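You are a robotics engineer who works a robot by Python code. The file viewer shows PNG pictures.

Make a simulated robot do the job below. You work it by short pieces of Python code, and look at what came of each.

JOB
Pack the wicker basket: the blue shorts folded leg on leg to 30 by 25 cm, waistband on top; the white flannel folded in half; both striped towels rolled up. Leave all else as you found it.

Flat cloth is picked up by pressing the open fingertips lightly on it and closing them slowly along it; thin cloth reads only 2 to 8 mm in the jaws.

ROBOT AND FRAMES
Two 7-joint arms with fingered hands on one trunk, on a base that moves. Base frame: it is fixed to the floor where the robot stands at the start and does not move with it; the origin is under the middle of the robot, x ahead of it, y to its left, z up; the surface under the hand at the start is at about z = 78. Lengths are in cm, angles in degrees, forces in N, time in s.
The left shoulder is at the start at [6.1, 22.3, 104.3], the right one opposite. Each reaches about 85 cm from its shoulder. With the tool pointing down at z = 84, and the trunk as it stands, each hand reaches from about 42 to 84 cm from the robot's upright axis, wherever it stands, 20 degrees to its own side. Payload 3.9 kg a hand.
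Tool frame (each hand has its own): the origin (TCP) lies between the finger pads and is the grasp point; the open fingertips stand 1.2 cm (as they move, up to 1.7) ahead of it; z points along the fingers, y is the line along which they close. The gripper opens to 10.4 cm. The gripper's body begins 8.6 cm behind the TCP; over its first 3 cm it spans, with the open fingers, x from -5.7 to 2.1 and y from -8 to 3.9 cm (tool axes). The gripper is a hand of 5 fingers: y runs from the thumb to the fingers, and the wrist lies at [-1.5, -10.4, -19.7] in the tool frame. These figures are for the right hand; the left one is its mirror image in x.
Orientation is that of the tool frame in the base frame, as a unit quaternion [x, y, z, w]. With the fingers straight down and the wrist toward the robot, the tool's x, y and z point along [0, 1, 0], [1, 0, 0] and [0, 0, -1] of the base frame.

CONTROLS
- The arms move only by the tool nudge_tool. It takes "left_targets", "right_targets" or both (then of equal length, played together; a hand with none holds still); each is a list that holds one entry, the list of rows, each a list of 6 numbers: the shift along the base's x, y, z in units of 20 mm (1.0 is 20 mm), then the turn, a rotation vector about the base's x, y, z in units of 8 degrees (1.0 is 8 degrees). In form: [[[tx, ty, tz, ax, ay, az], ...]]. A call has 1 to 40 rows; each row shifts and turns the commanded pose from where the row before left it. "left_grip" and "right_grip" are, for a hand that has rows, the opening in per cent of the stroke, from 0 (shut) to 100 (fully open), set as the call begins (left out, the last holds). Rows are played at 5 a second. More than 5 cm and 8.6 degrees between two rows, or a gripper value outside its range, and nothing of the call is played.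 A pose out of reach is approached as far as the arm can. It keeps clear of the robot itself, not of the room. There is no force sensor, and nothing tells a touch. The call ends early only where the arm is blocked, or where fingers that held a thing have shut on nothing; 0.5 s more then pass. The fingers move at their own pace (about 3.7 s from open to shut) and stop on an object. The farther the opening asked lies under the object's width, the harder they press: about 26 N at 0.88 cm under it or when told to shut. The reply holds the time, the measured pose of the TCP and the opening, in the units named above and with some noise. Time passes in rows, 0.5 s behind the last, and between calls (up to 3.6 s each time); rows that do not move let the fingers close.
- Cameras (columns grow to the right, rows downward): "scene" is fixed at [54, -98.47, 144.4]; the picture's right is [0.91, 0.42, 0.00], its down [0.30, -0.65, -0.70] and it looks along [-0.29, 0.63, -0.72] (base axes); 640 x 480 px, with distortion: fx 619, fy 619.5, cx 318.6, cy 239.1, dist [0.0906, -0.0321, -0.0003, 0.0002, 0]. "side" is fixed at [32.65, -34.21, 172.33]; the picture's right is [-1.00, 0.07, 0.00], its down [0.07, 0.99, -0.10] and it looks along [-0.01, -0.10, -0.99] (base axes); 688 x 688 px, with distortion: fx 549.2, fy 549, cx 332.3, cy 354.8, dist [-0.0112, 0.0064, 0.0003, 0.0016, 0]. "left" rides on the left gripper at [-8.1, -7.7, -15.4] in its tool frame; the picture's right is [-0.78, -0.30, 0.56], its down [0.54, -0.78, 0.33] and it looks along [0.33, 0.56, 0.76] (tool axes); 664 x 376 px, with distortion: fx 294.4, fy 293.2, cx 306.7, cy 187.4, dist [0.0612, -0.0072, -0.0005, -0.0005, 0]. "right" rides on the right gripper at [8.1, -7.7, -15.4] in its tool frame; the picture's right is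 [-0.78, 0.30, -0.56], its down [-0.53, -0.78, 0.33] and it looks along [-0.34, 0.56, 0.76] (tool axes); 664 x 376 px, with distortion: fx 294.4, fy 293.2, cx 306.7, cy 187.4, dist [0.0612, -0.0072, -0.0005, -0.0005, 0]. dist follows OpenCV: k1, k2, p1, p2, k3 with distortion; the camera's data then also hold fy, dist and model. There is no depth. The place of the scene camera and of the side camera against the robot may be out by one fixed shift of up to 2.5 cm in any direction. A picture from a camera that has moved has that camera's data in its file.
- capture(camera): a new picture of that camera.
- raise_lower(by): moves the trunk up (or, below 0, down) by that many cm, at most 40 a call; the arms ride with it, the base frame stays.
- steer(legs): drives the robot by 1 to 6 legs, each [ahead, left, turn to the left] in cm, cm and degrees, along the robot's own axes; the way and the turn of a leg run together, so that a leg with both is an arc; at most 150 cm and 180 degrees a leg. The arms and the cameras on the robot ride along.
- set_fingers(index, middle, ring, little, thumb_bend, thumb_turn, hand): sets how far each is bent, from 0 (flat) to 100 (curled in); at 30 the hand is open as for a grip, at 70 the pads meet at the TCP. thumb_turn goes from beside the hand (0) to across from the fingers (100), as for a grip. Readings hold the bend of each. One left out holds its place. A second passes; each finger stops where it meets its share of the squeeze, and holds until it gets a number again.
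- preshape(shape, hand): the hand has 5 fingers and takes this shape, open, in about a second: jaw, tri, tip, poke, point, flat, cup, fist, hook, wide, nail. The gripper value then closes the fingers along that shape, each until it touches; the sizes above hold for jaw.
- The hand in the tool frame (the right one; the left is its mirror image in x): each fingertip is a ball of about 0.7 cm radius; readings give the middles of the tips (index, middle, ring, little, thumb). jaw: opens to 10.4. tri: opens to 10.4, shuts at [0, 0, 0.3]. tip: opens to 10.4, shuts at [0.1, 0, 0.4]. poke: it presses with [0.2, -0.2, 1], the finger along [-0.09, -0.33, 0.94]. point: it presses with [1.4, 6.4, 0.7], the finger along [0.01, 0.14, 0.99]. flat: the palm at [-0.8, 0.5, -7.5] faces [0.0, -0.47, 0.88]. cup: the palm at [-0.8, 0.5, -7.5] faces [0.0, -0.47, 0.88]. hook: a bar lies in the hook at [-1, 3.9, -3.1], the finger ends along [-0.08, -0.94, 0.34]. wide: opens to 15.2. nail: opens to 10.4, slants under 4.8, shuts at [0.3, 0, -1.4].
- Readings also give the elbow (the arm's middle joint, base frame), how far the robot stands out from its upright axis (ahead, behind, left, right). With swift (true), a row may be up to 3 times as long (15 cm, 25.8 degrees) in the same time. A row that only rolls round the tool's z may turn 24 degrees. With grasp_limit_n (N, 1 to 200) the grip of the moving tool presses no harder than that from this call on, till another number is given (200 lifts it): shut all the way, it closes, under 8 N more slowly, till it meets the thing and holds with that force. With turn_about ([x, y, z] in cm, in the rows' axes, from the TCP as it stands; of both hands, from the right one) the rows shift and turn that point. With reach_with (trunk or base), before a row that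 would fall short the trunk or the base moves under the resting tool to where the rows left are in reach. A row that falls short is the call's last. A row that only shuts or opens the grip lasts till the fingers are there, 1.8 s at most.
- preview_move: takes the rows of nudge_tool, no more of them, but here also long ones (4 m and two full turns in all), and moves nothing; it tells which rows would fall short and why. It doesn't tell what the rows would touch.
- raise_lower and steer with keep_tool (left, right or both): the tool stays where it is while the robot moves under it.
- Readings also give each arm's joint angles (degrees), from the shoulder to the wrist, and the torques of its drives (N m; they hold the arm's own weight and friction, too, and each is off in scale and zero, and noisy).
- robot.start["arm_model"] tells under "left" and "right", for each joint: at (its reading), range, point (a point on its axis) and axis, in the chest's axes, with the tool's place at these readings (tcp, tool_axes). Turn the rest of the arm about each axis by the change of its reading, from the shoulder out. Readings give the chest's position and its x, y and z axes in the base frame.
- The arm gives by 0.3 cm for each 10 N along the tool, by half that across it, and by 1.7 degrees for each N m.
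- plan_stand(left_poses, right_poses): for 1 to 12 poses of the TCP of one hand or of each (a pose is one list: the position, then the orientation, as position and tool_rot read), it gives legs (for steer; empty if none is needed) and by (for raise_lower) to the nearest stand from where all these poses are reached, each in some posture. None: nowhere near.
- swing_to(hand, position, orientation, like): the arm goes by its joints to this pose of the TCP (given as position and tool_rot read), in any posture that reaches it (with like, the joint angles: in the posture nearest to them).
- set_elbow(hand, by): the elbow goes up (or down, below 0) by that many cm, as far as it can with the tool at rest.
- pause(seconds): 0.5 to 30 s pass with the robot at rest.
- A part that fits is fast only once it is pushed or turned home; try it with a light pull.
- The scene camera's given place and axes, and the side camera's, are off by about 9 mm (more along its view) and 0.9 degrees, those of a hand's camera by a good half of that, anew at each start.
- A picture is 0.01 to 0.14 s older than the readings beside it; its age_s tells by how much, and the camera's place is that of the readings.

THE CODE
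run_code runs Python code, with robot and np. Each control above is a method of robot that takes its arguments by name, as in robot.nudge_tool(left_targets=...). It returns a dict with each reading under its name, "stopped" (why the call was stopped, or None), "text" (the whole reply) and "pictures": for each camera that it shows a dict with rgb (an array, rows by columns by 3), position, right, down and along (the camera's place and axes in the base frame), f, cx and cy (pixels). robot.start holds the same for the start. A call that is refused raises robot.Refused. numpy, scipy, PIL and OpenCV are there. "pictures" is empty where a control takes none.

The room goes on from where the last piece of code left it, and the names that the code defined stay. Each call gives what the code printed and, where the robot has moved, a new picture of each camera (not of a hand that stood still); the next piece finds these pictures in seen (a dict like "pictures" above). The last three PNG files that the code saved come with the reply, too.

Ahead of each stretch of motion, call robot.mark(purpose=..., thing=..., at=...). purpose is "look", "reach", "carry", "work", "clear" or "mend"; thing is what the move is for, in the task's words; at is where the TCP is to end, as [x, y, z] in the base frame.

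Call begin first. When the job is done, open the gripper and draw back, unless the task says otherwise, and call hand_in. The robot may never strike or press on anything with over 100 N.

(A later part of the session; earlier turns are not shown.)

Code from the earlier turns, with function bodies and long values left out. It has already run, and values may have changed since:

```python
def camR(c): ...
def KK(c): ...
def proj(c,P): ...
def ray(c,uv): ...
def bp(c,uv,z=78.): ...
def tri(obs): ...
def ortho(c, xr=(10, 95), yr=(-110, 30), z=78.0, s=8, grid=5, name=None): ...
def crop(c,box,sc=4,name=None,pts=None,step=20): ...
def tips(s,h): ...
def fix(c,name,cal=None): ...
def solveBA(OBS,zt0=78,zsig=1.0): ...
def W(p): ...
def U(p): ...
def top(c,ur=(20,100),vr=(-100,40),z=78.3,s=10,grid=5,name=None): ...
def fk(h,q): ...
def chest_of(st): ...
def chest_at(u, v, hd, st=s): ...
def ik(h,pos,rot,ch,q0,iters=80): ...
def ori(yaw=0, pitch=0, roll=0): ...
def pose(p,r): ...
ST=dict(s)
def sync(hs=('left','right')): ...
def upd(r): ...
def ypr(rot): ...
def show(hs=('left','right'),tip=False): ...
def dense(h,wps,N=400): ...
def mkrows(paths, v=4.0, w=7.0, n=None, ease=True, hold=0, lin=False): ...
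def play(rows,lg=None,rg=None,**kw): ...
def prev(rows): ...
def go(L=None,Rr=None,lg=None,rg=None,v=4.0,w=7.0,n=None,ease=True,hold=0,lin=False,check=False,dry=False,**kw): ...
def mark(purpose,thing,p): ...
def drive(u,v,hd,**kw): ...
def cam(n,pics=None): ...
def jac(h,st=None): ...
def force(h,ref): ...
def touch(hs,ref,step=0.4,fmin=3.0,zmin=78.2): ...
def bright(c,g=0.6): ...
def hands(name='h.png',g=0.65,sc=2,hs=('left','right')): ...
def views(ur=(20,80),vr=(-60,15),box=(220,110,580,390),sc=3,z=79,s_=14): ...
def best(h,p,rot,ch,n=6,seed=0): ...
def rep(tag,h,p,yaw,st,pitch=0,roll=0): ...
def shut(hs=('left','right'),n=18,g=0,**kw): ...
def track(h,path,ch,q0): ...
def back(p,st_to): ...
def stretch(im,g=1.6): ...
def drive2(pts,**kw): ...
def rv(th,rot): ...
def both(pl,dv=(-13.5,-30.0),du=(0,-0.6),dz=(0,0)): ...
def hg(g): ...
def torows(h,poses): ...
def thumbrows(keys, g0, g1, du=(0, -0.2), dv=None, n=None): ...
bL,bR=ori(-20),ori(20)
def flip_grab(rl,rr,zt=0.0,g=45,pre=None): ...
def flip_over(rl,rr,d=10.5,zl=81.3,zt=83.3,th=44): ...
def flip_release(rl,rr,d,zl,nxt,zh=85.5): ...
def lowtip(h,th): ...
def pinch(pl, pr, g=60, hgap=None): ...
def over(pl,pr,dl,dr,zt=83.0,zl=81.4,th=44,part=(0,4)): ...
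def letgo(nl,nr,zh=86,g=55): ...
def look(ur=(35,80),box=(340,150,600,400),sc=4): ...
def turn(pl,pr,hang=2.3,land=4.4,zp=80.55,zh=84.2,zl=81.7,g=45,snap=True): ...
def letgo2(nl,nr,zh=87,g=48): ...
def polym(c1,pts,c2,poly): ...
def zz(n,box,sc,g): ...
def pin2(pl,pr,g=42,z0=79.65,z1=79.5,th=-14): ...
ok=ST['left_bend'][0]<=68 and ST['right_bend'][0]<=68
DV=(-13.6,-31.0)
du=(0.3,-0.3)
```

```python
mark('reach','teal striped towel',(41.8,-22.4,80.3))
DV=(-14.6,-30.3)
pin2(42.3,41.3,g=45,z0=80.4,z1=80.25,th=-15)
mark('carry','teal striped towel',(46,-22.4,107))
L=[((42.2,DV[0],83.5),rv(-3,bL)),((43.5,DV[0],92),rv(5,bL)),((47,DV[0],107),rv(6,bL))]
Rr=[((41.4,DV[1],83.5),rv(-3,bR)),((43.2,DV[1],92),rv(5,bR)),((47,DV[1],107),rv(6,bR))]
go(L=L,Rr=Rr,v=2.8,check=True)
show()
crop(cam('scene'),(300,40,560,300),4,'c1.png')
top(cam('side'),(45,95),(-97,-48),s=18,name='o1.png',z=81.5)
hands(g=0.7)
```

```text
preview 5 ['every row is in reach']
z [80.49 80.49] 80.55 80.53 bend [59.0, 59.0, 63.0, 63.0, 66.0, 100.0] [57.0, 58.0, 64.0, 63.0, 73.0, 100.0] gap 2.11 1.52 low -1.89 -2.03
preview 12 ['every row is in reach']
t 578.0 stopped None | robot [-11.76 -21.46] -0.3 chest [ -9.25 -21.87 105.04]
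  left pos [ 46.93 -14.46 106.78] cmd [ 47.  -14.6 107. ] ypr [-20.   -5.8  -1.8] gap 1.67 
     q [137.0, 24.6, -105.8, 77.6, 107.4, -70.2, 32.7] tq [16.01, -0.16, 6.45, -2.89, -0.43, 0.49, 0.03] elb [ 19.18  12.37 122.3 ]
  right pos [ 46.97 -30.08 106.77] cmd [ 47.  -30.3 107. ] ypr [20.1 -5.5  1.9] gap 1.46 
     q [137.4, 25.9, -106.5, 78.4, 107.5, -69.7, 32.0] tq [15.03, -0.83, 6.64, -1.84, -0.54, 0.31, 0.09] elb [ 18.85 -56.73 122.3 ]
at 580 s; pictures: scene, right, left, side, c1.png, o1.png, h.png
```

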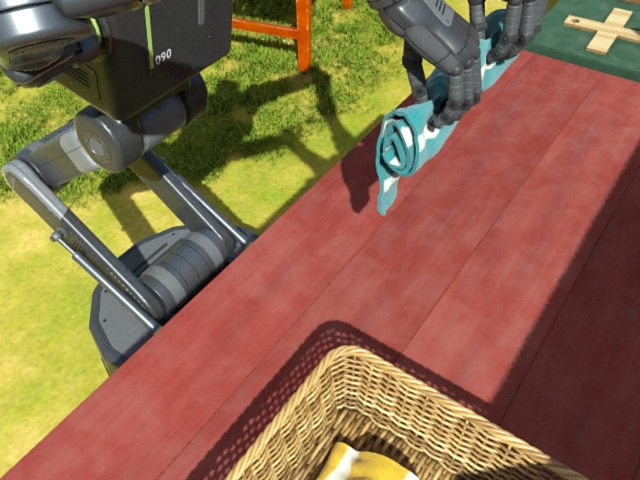

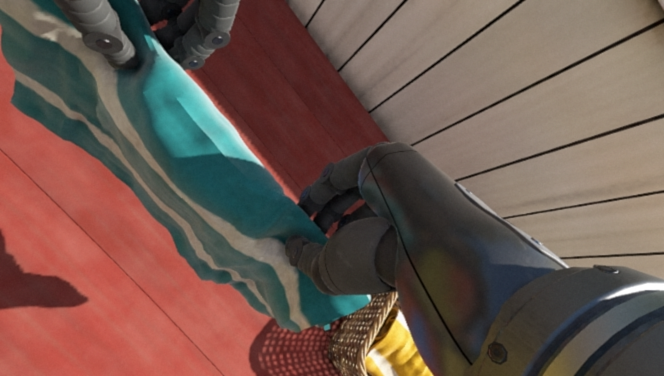

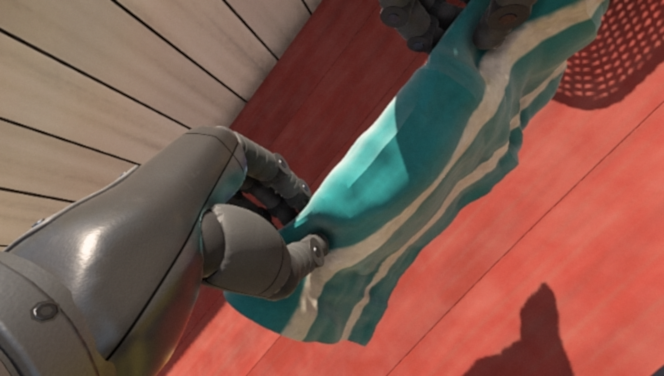

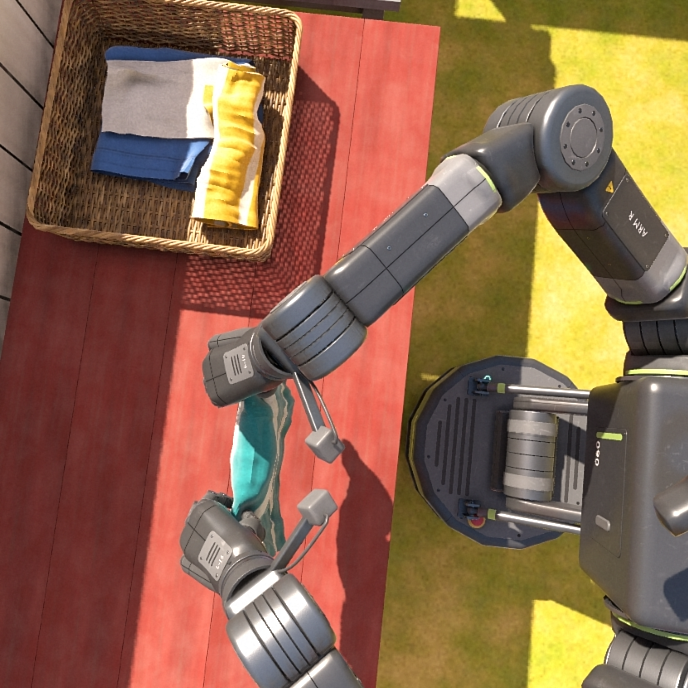

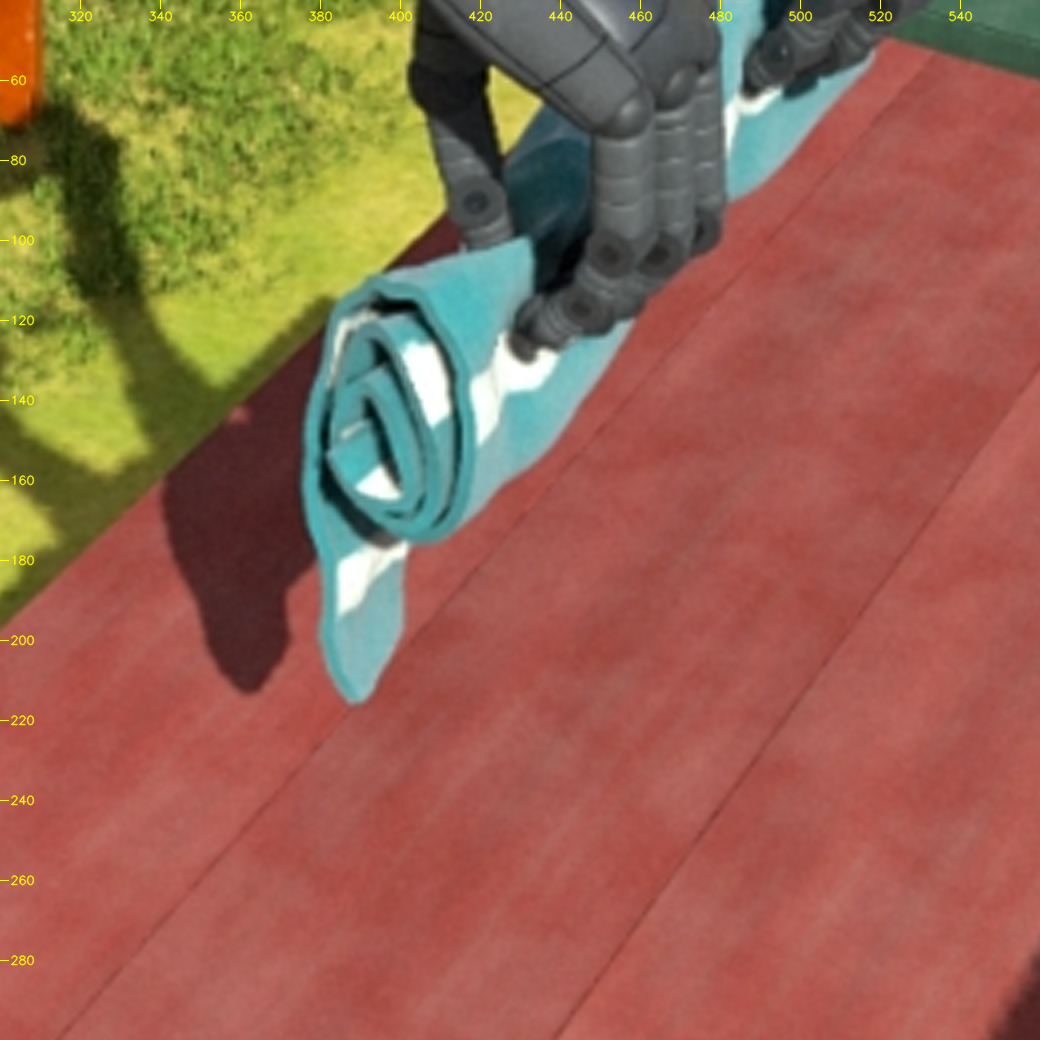

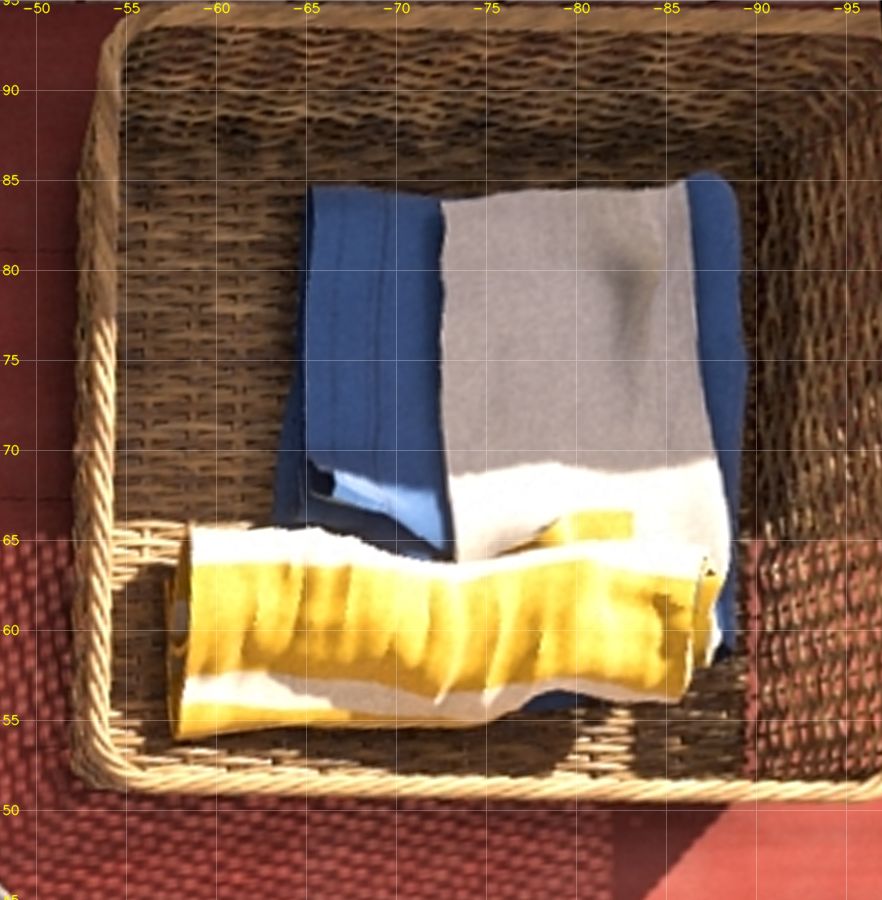

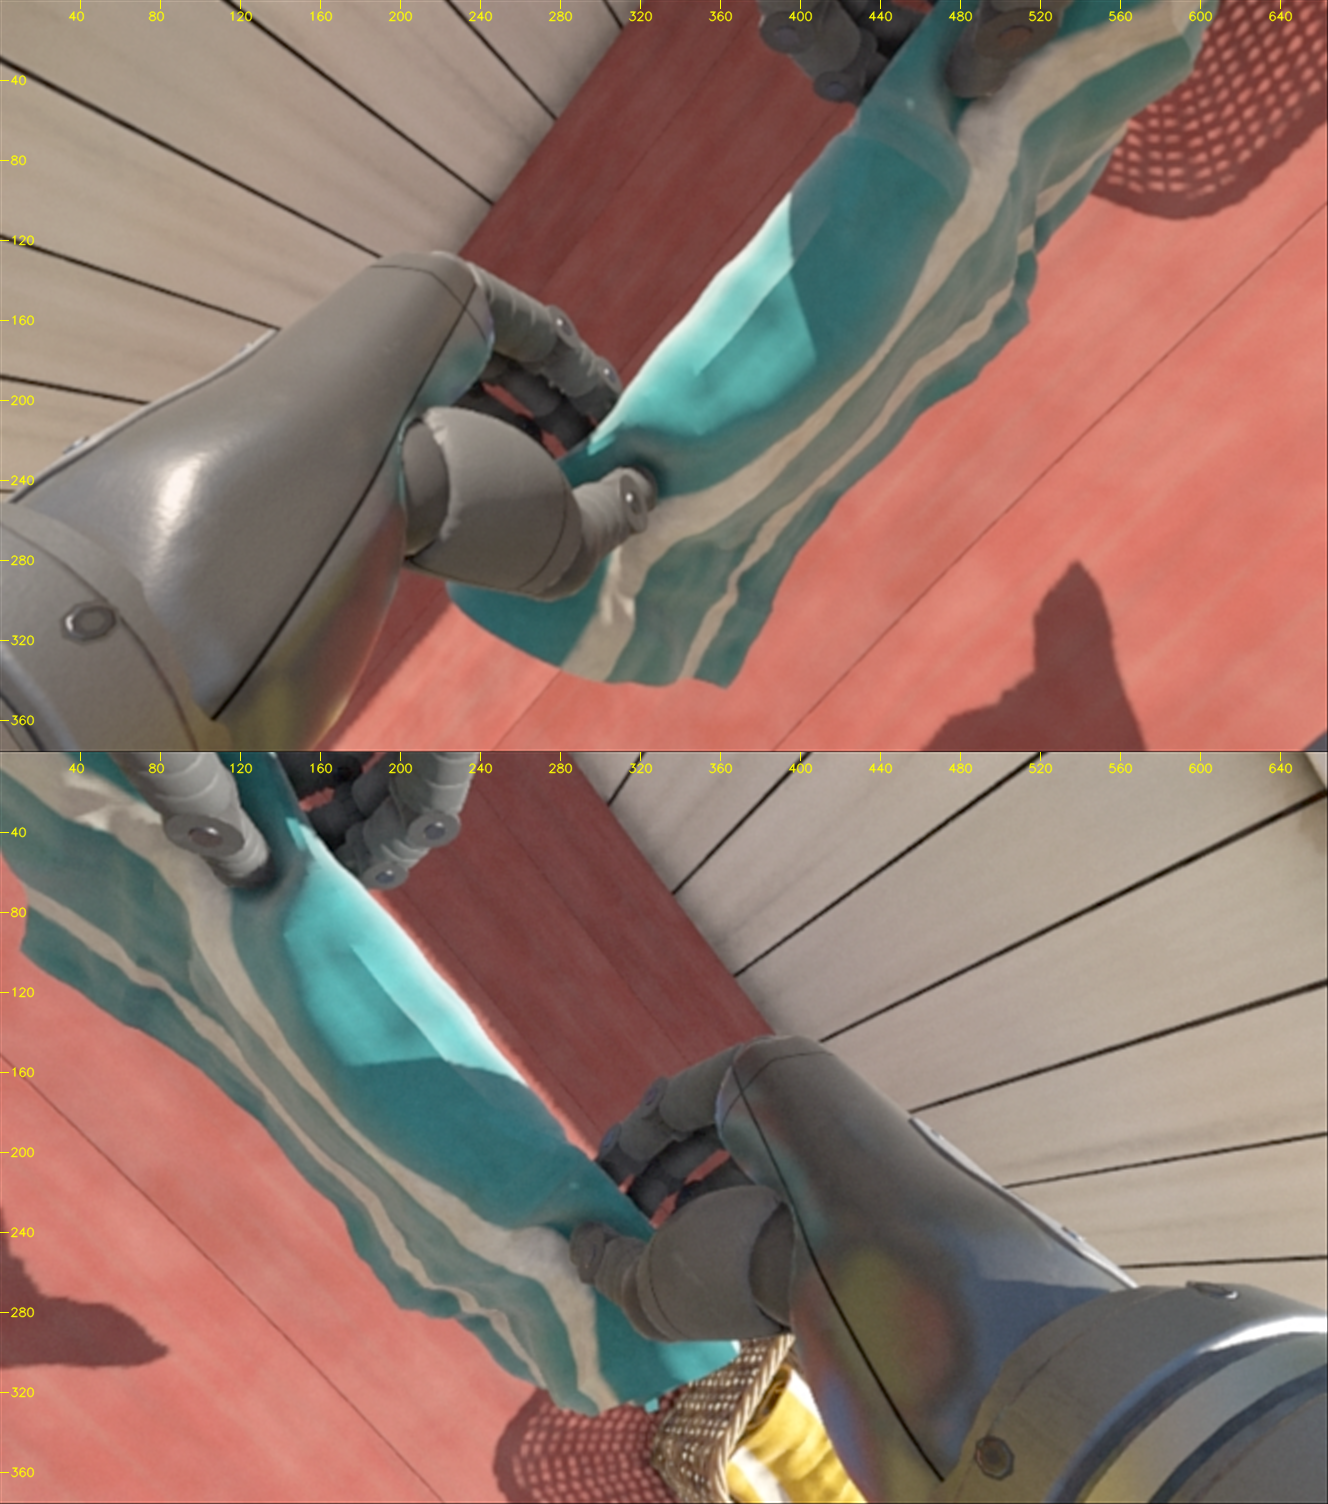

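```python
mark('carry','teal striped towel',(71.8,-72.6,85.5))
drive(10.5,-67,0)
show()
DVB=(-64.8,-80.4)
PB=[(74.5,100,2),(74.6,93.5,2),(71,90,4),(67.5,87.3,8),(69.3,87.0,27),(71.8,85.5,44)]
print(go(**both(PB,dv=DVB,du=(0.2,-0.2)),dry=True))
hands(g=0.7)
```

```text
t 583.0 stopped None | robot [ 11.31 -68.03] 0.5 chest [ 13.74 -68.3  105.04]
  left pos [ 69.75 -60.01 106.71] cmd [ 69.75 -60.01 106.71] ypr [-19.1  -5.8  -1.8] gap 1.67 
     q [137.1, 25.0, -105.8, 78.0, 107.3, -70.1, 32.8] tq [16.02, 0.58, 6.48, -3.02, -0.41, 0.47, 0.09] elb [ 41.49 -33.26 122.3 ]
  right pos [ 69.96 -75.67 106.68] cmd [ 69.96 -75.67 106.68] ypr [20.8 -5.5  2.5] gap 1.46 
     q [137.3, 26.1, -106.3, 78.5, 107.8, -69.6, 32.1] tq [15.28, -1.25, 6.97, -1.59, -0.46, 0.31, 0.08] elb [  42.21 -102.57  122.3 ]
preview 14 ['every row is in reach']
True
at 584 s; pictures: scene, right, left, side, h.png
```

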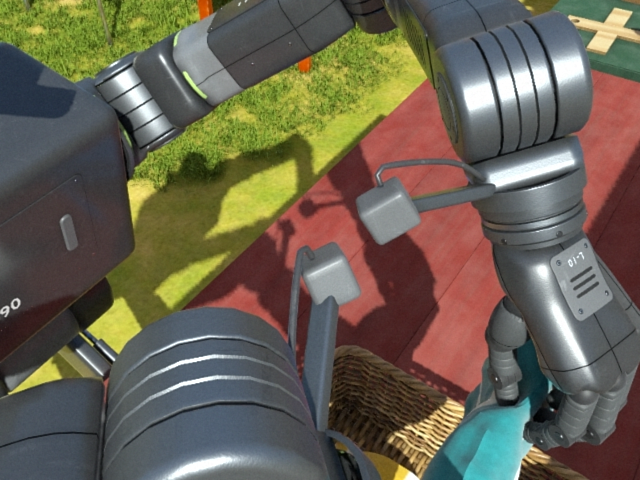

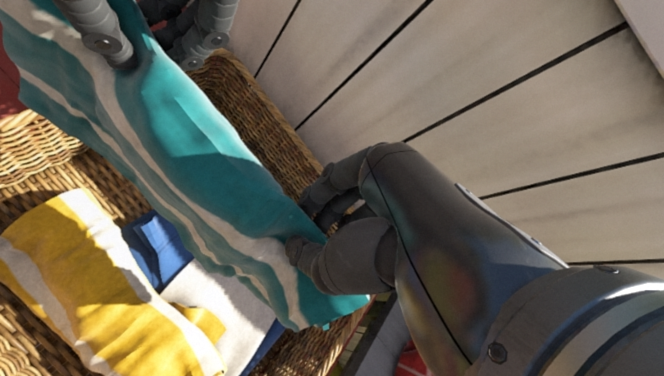

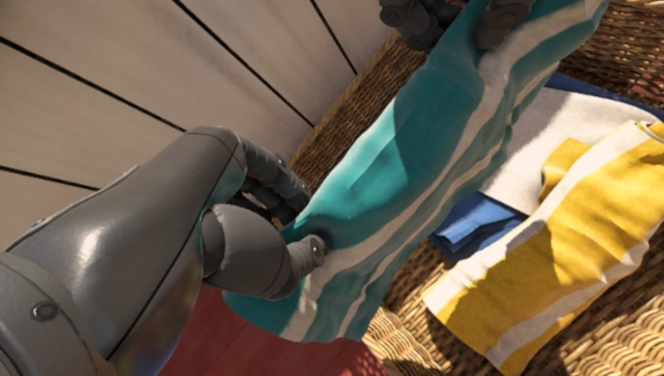

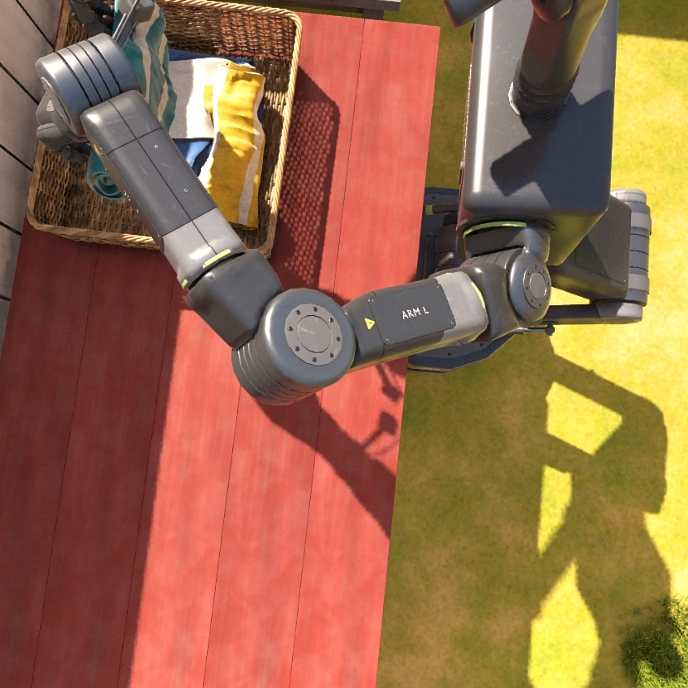

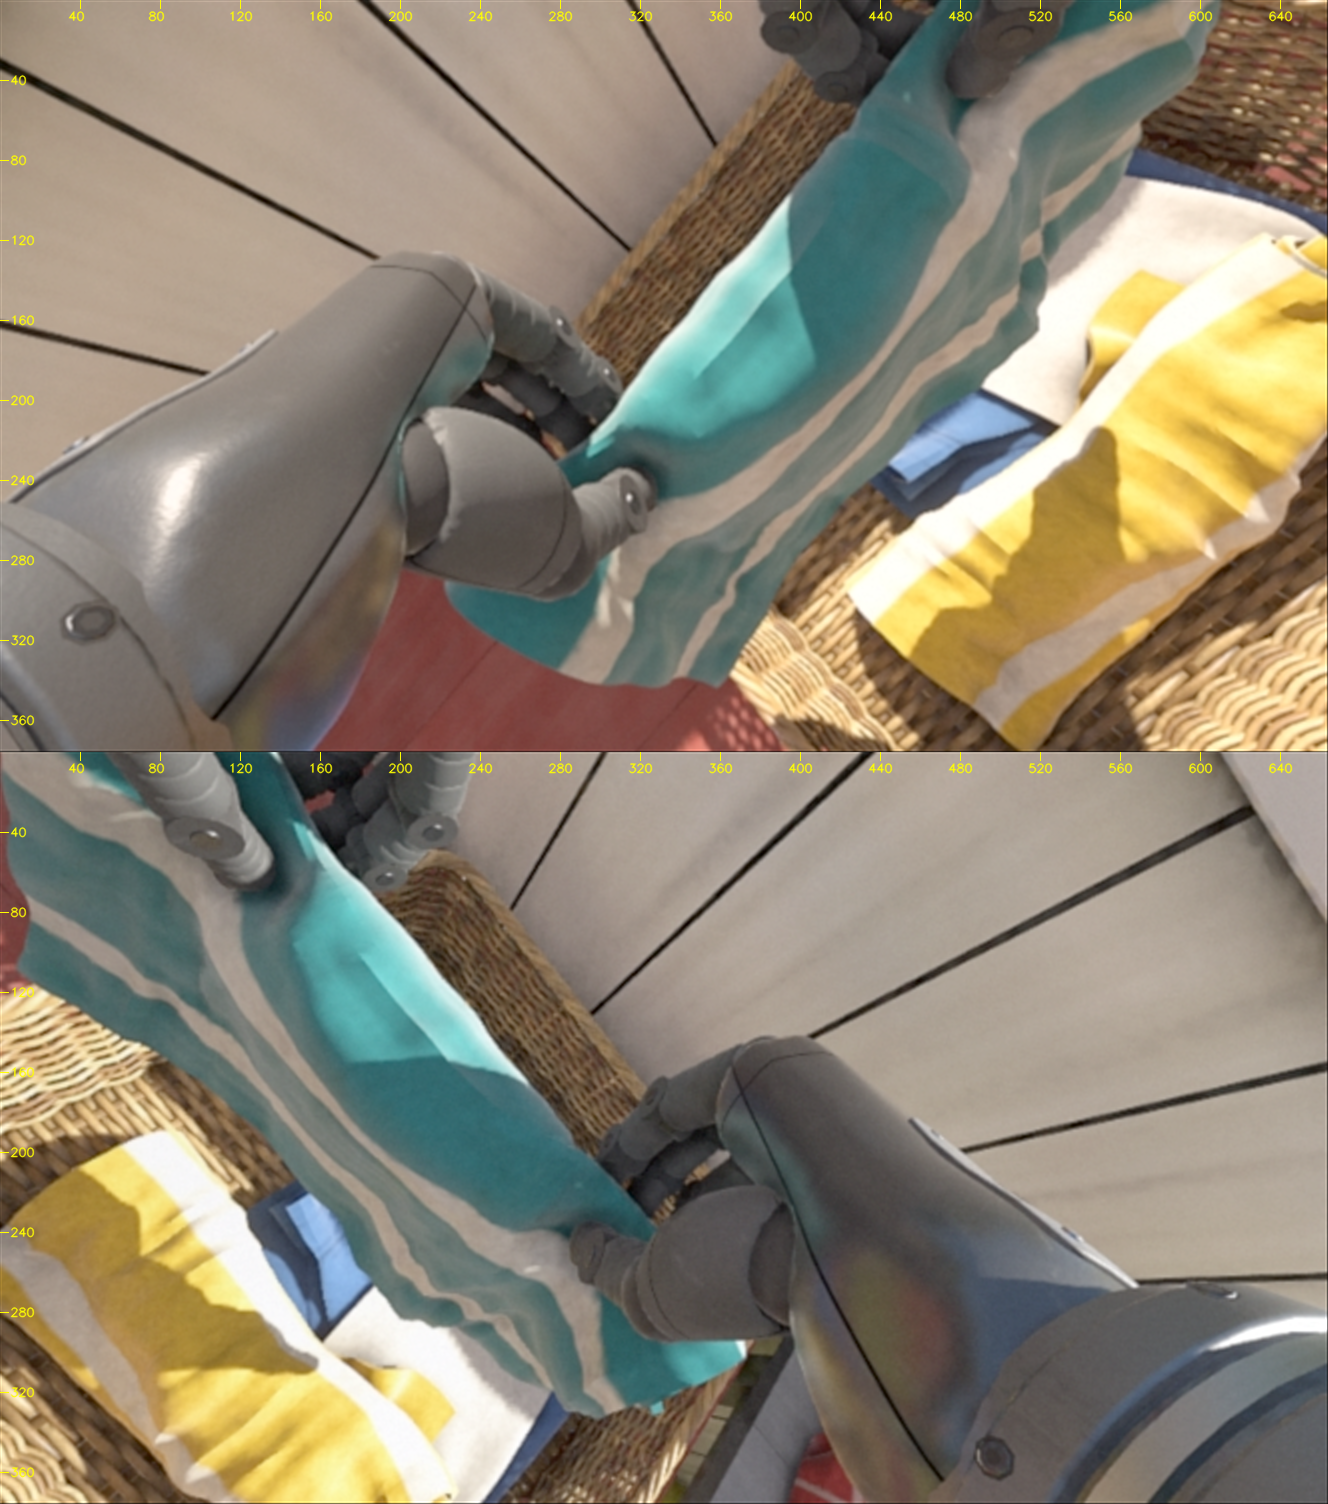

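```python
cl=cam('left');cr=cam('right')
for a,b in [((363,343),(11,106)),((565,74),(297,331)),((515,158),(200,277))]:
    t=tri([(cl,a),(cr,b)]);print(U(t[0]) if isinstance(t,tuple) else U(t),t[1] if isinstance(t,tuple) else '')
for a,b in [((424,298),(84,190)),((571,135),(226,332)),((458,239),(153,221))]:
    t=tri([(cl,a),(cr,b)]);print('bask',U(t[0]) if isinstance(t,tuple) else U(t),t[1] if isinstance(t,tuple) else '')
```

```text
[ 65.06 -52.94  92.53] [0.1631385349982952, 0.16313853499829314]
[ 72.43 -90.66  80.48] [1.0168521230177932, 1.0168521230177971]
[ 66.04 -73.69  96.27] [0.049270770741636, 0.049270770741636286]
bask [ 65.19 -58.68  82.26] [0.1755046478853387, 0.1755046478853452]
bask [ 65.8  -81.67  85.63] [0.07517479659882302, 0.0751747965988301]
bask [ 66.63 -66.62  89.03] [0.7342159913367527, 0.7342159913367295]
at 587 s; pictures: none, as the robot has not moved
```

```python
PB=[(77,101,2),(78.5,96,2),(75.5,91.7,3),(71.3,88.7,5),(68.3,87.6,8)]
go(**both(PB,dv=DVB,du=(0.2,-0.2)),v=2.2,check=True)
show()
hands(g=0.7)
crop(bright(cam('side'),0.8),(60,20,300,260),4,'c1.png')
```

```text
preview 16 ['every row is in reach']
t 591.4 stopped None | robot [ 11.29 -68.08] 0.5 chest [ 13.59 -68.13 105.  ]
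  left pos [ 68.42 -64.71  87.61] cmd [ 68.5 -64.8  87.6] ypr [-19.9  -7.6  -2.8] gap 1.64 
     q [124.5, 21.1, -116.7, 91.0, 91.4, -50.7, 51.6] tq [16.32, 0.0, 6.59, -2.57, -0.41, 0.3, 0.04] elb [ 45.59 -35.15 116.4 ]
  right pos [ 68.   -80.35  87.63] cmd [ 68.1 -80.4  87.6] ypr [20.1 -7.7  2.8] gap 1.46 
     q [125.7, 37.1, -117.8, 98.2, 90.6, -51.6, 43.6] tq [14.72, -1.06, 7.32, -1.18, -0.43, 0.21, 0.0] elb [  42.75 -108.26  115.3 ]
at 591 s; pictures: scene, right, left, side, h.png, c1.png
```

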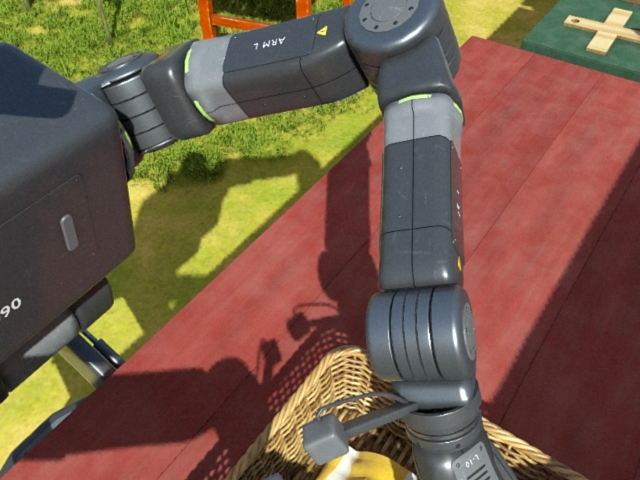

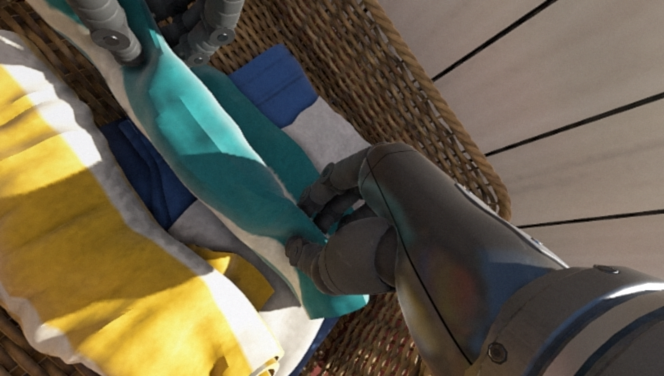

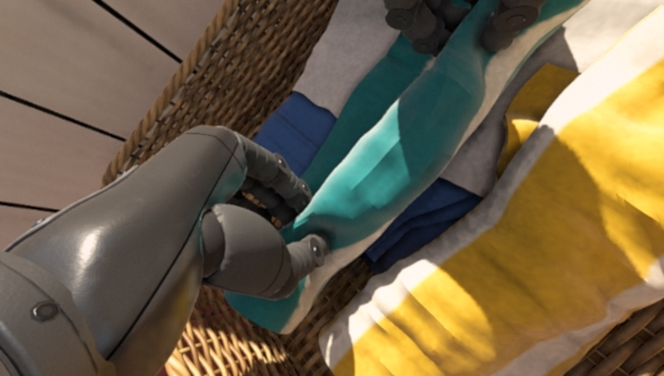

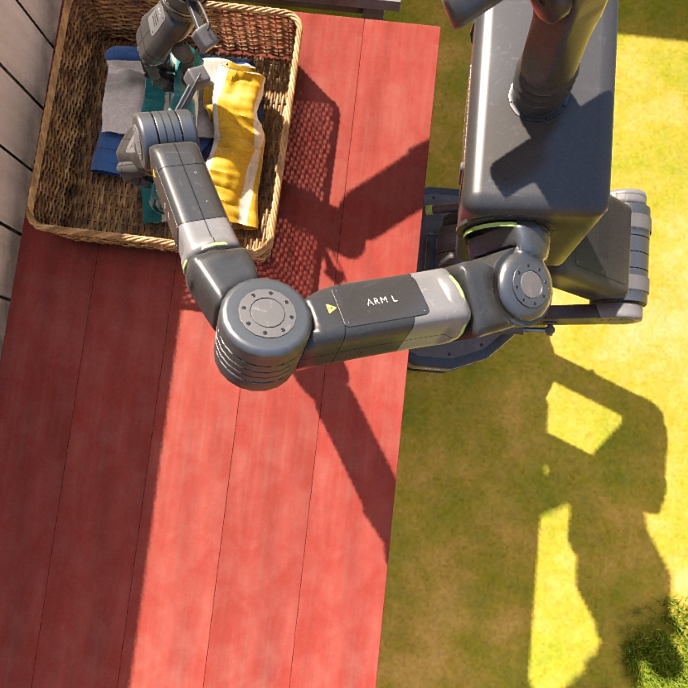

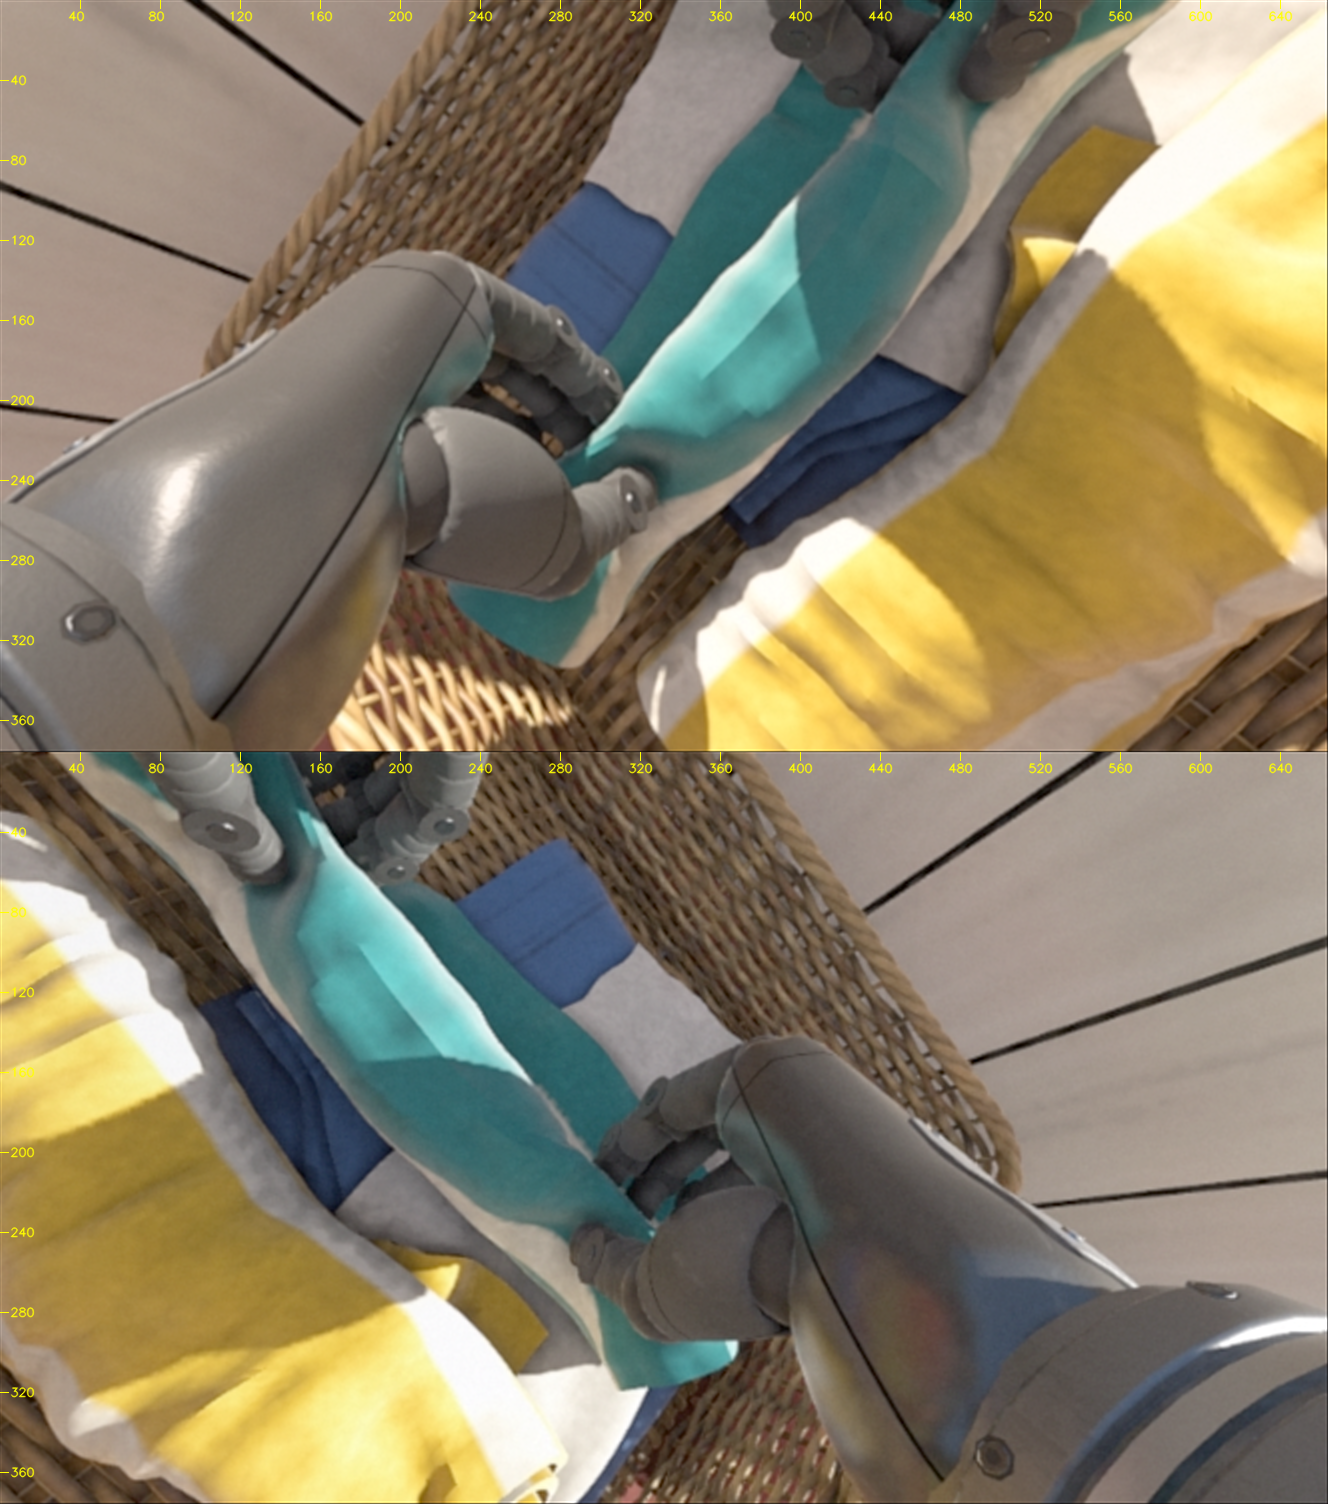

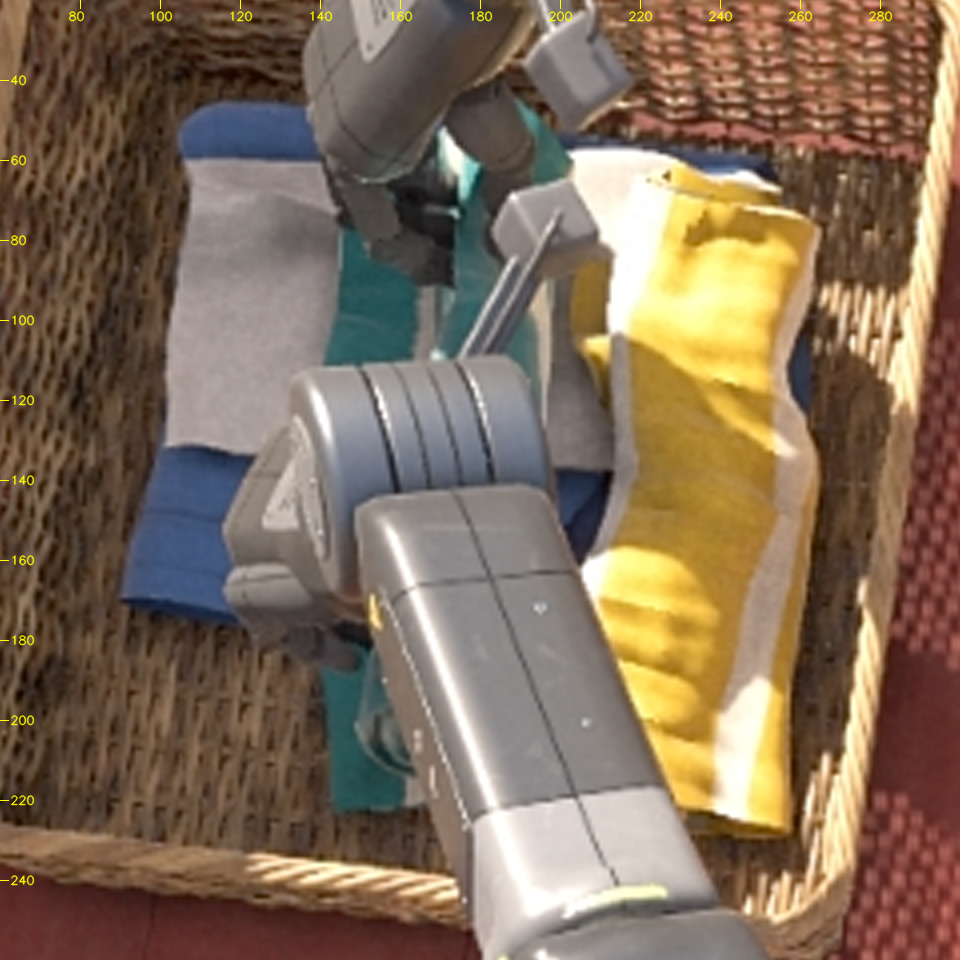

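```python
cs=cam('side');cl=cam('left');cr=cam('right')
print([U(bp(cs,p,z))[0].round(1).tolist() for p,z in [((143,222),79.4),((161,221),79.4),((142,108),81.5),((145,82),81.5),((165,100),81.6),((215,110),84),((218,140),84)]])
t=tri([(cl,(336,119)),(cr,(280,128))]);print(U(t[0]),t[1])
t=tri([(cl,(480,197)),(cr,(168,230))]);print(U(t[0]),t[1])
for land,th in((73.8,44),(73.8,38),(75,36)):
    PB=[(67.0,87.8,8),(69.0,87.8,19),(71.6,87.2,31),(land,85.7,th),(land+0.7,85.9,th-5),(land+1.5,86.4,th-16),(land+2.6,86.8,10),(land+3.2,87.5,0),(land+2,92,-6)]
    print(land,th,go(**both(PB,dv=DVB,du=(0.2,-0.2)),dry=True))
```

```text
[[74.8, -57.4, 79.4], [71.6, -57.9, 79.4], [77.2, -77.6, 81.5], [77.4, -82.5, 81.5], [73.3, -79.4, 81.6], [63.4, -77.1, 84.0], [62.2, -71.8, 84.0]]
[ 76.86 -72.65  81.7 ] [0.01817288663461449, 0.018172886634594123]
[ 63.82 -73.91  80.71] [0.07681346910711961, 0.07681346910710185]
preview 15 ['left hand would fall short: row 6, 7 (row 6: the arm is stretched; short by 0.4 cm and 2.0 degrees; another posture of the arm reaches the last pose; with reach_with the robot looks for a place from which the rows are in reach)']
73.8 44 False
preview 13 ['every row is in reach']
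73.8 38 True
preview 13 ['every row is in reach']
75 36 True
at 591 s; pictures: scene, side
```

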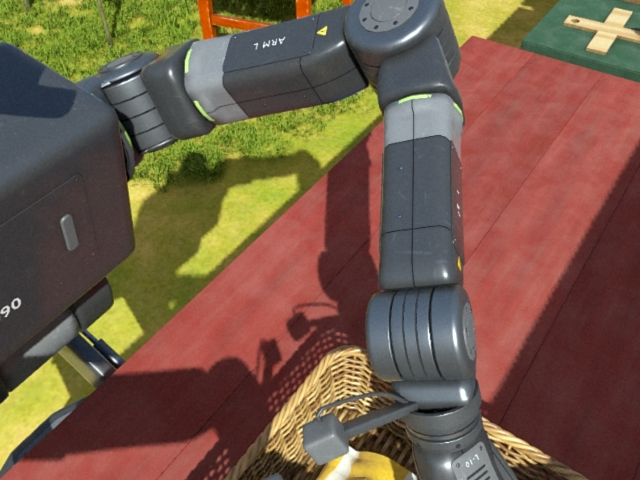

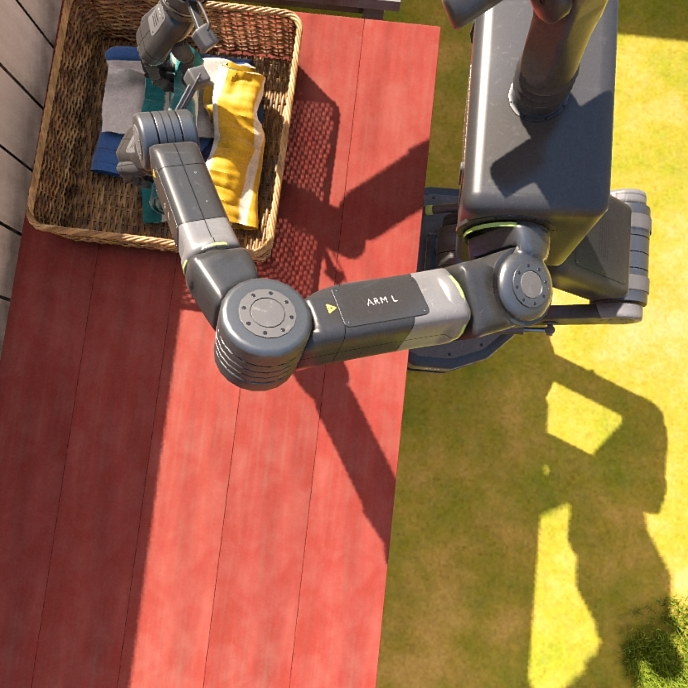

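```python
mark('work','teal striped towel',(74.9,-72.6,84.9))
PB=[(70.3,87.7,19),(72.9,86.8,30),(74.9,84.9,37)]
go(**both(PB,dv=DVB,du=(-0.5,0.4),dz=(-0.2,0.15)),v=1.6,w=5,check=True)
show()
hands(g=0.7)
crop(bright(cam('side'),0.8),(60,20,300,260),4,'c1.png')
```

```text
preview 8 ['every row is in reach']
t 594.4 stopped None | robot [ 11.28 -68.08] 0.5 chest [ 13.69 -68.12 105.  ]
  left pos [ 74.42 -64.7   84.76] cmd [ 74.4 -64.8  84.7] ypr [-16.1 -35.2 -12. ] gap 1.61 
     q [103.4, -8.6, -105.2, 10.7, 117.9, -87.9, 1.9] tq [20.25, 0.54, 1.68, -0.97, 0.21, 0.15, 0.06] elb [ 49.09 -51.99 105.7 ]
  right pos [ 75.24 -80.27  85.06] cmd [ 75.3  -80.4   85.05] ypr [ 16.4 -35.2  12. ] gap 1.43 
     q [106.5, 9.6, -107.4, 29.5, 119.1, -85.0, 2.4] tq [19.02, -0.06, 4.08, -0.53, 0.0, 0.09, 0.04] elb [ 50.1  -93.49 107.4 ]
at 596 s; pictures: scene, right, left, side, h.png, c1.png
```

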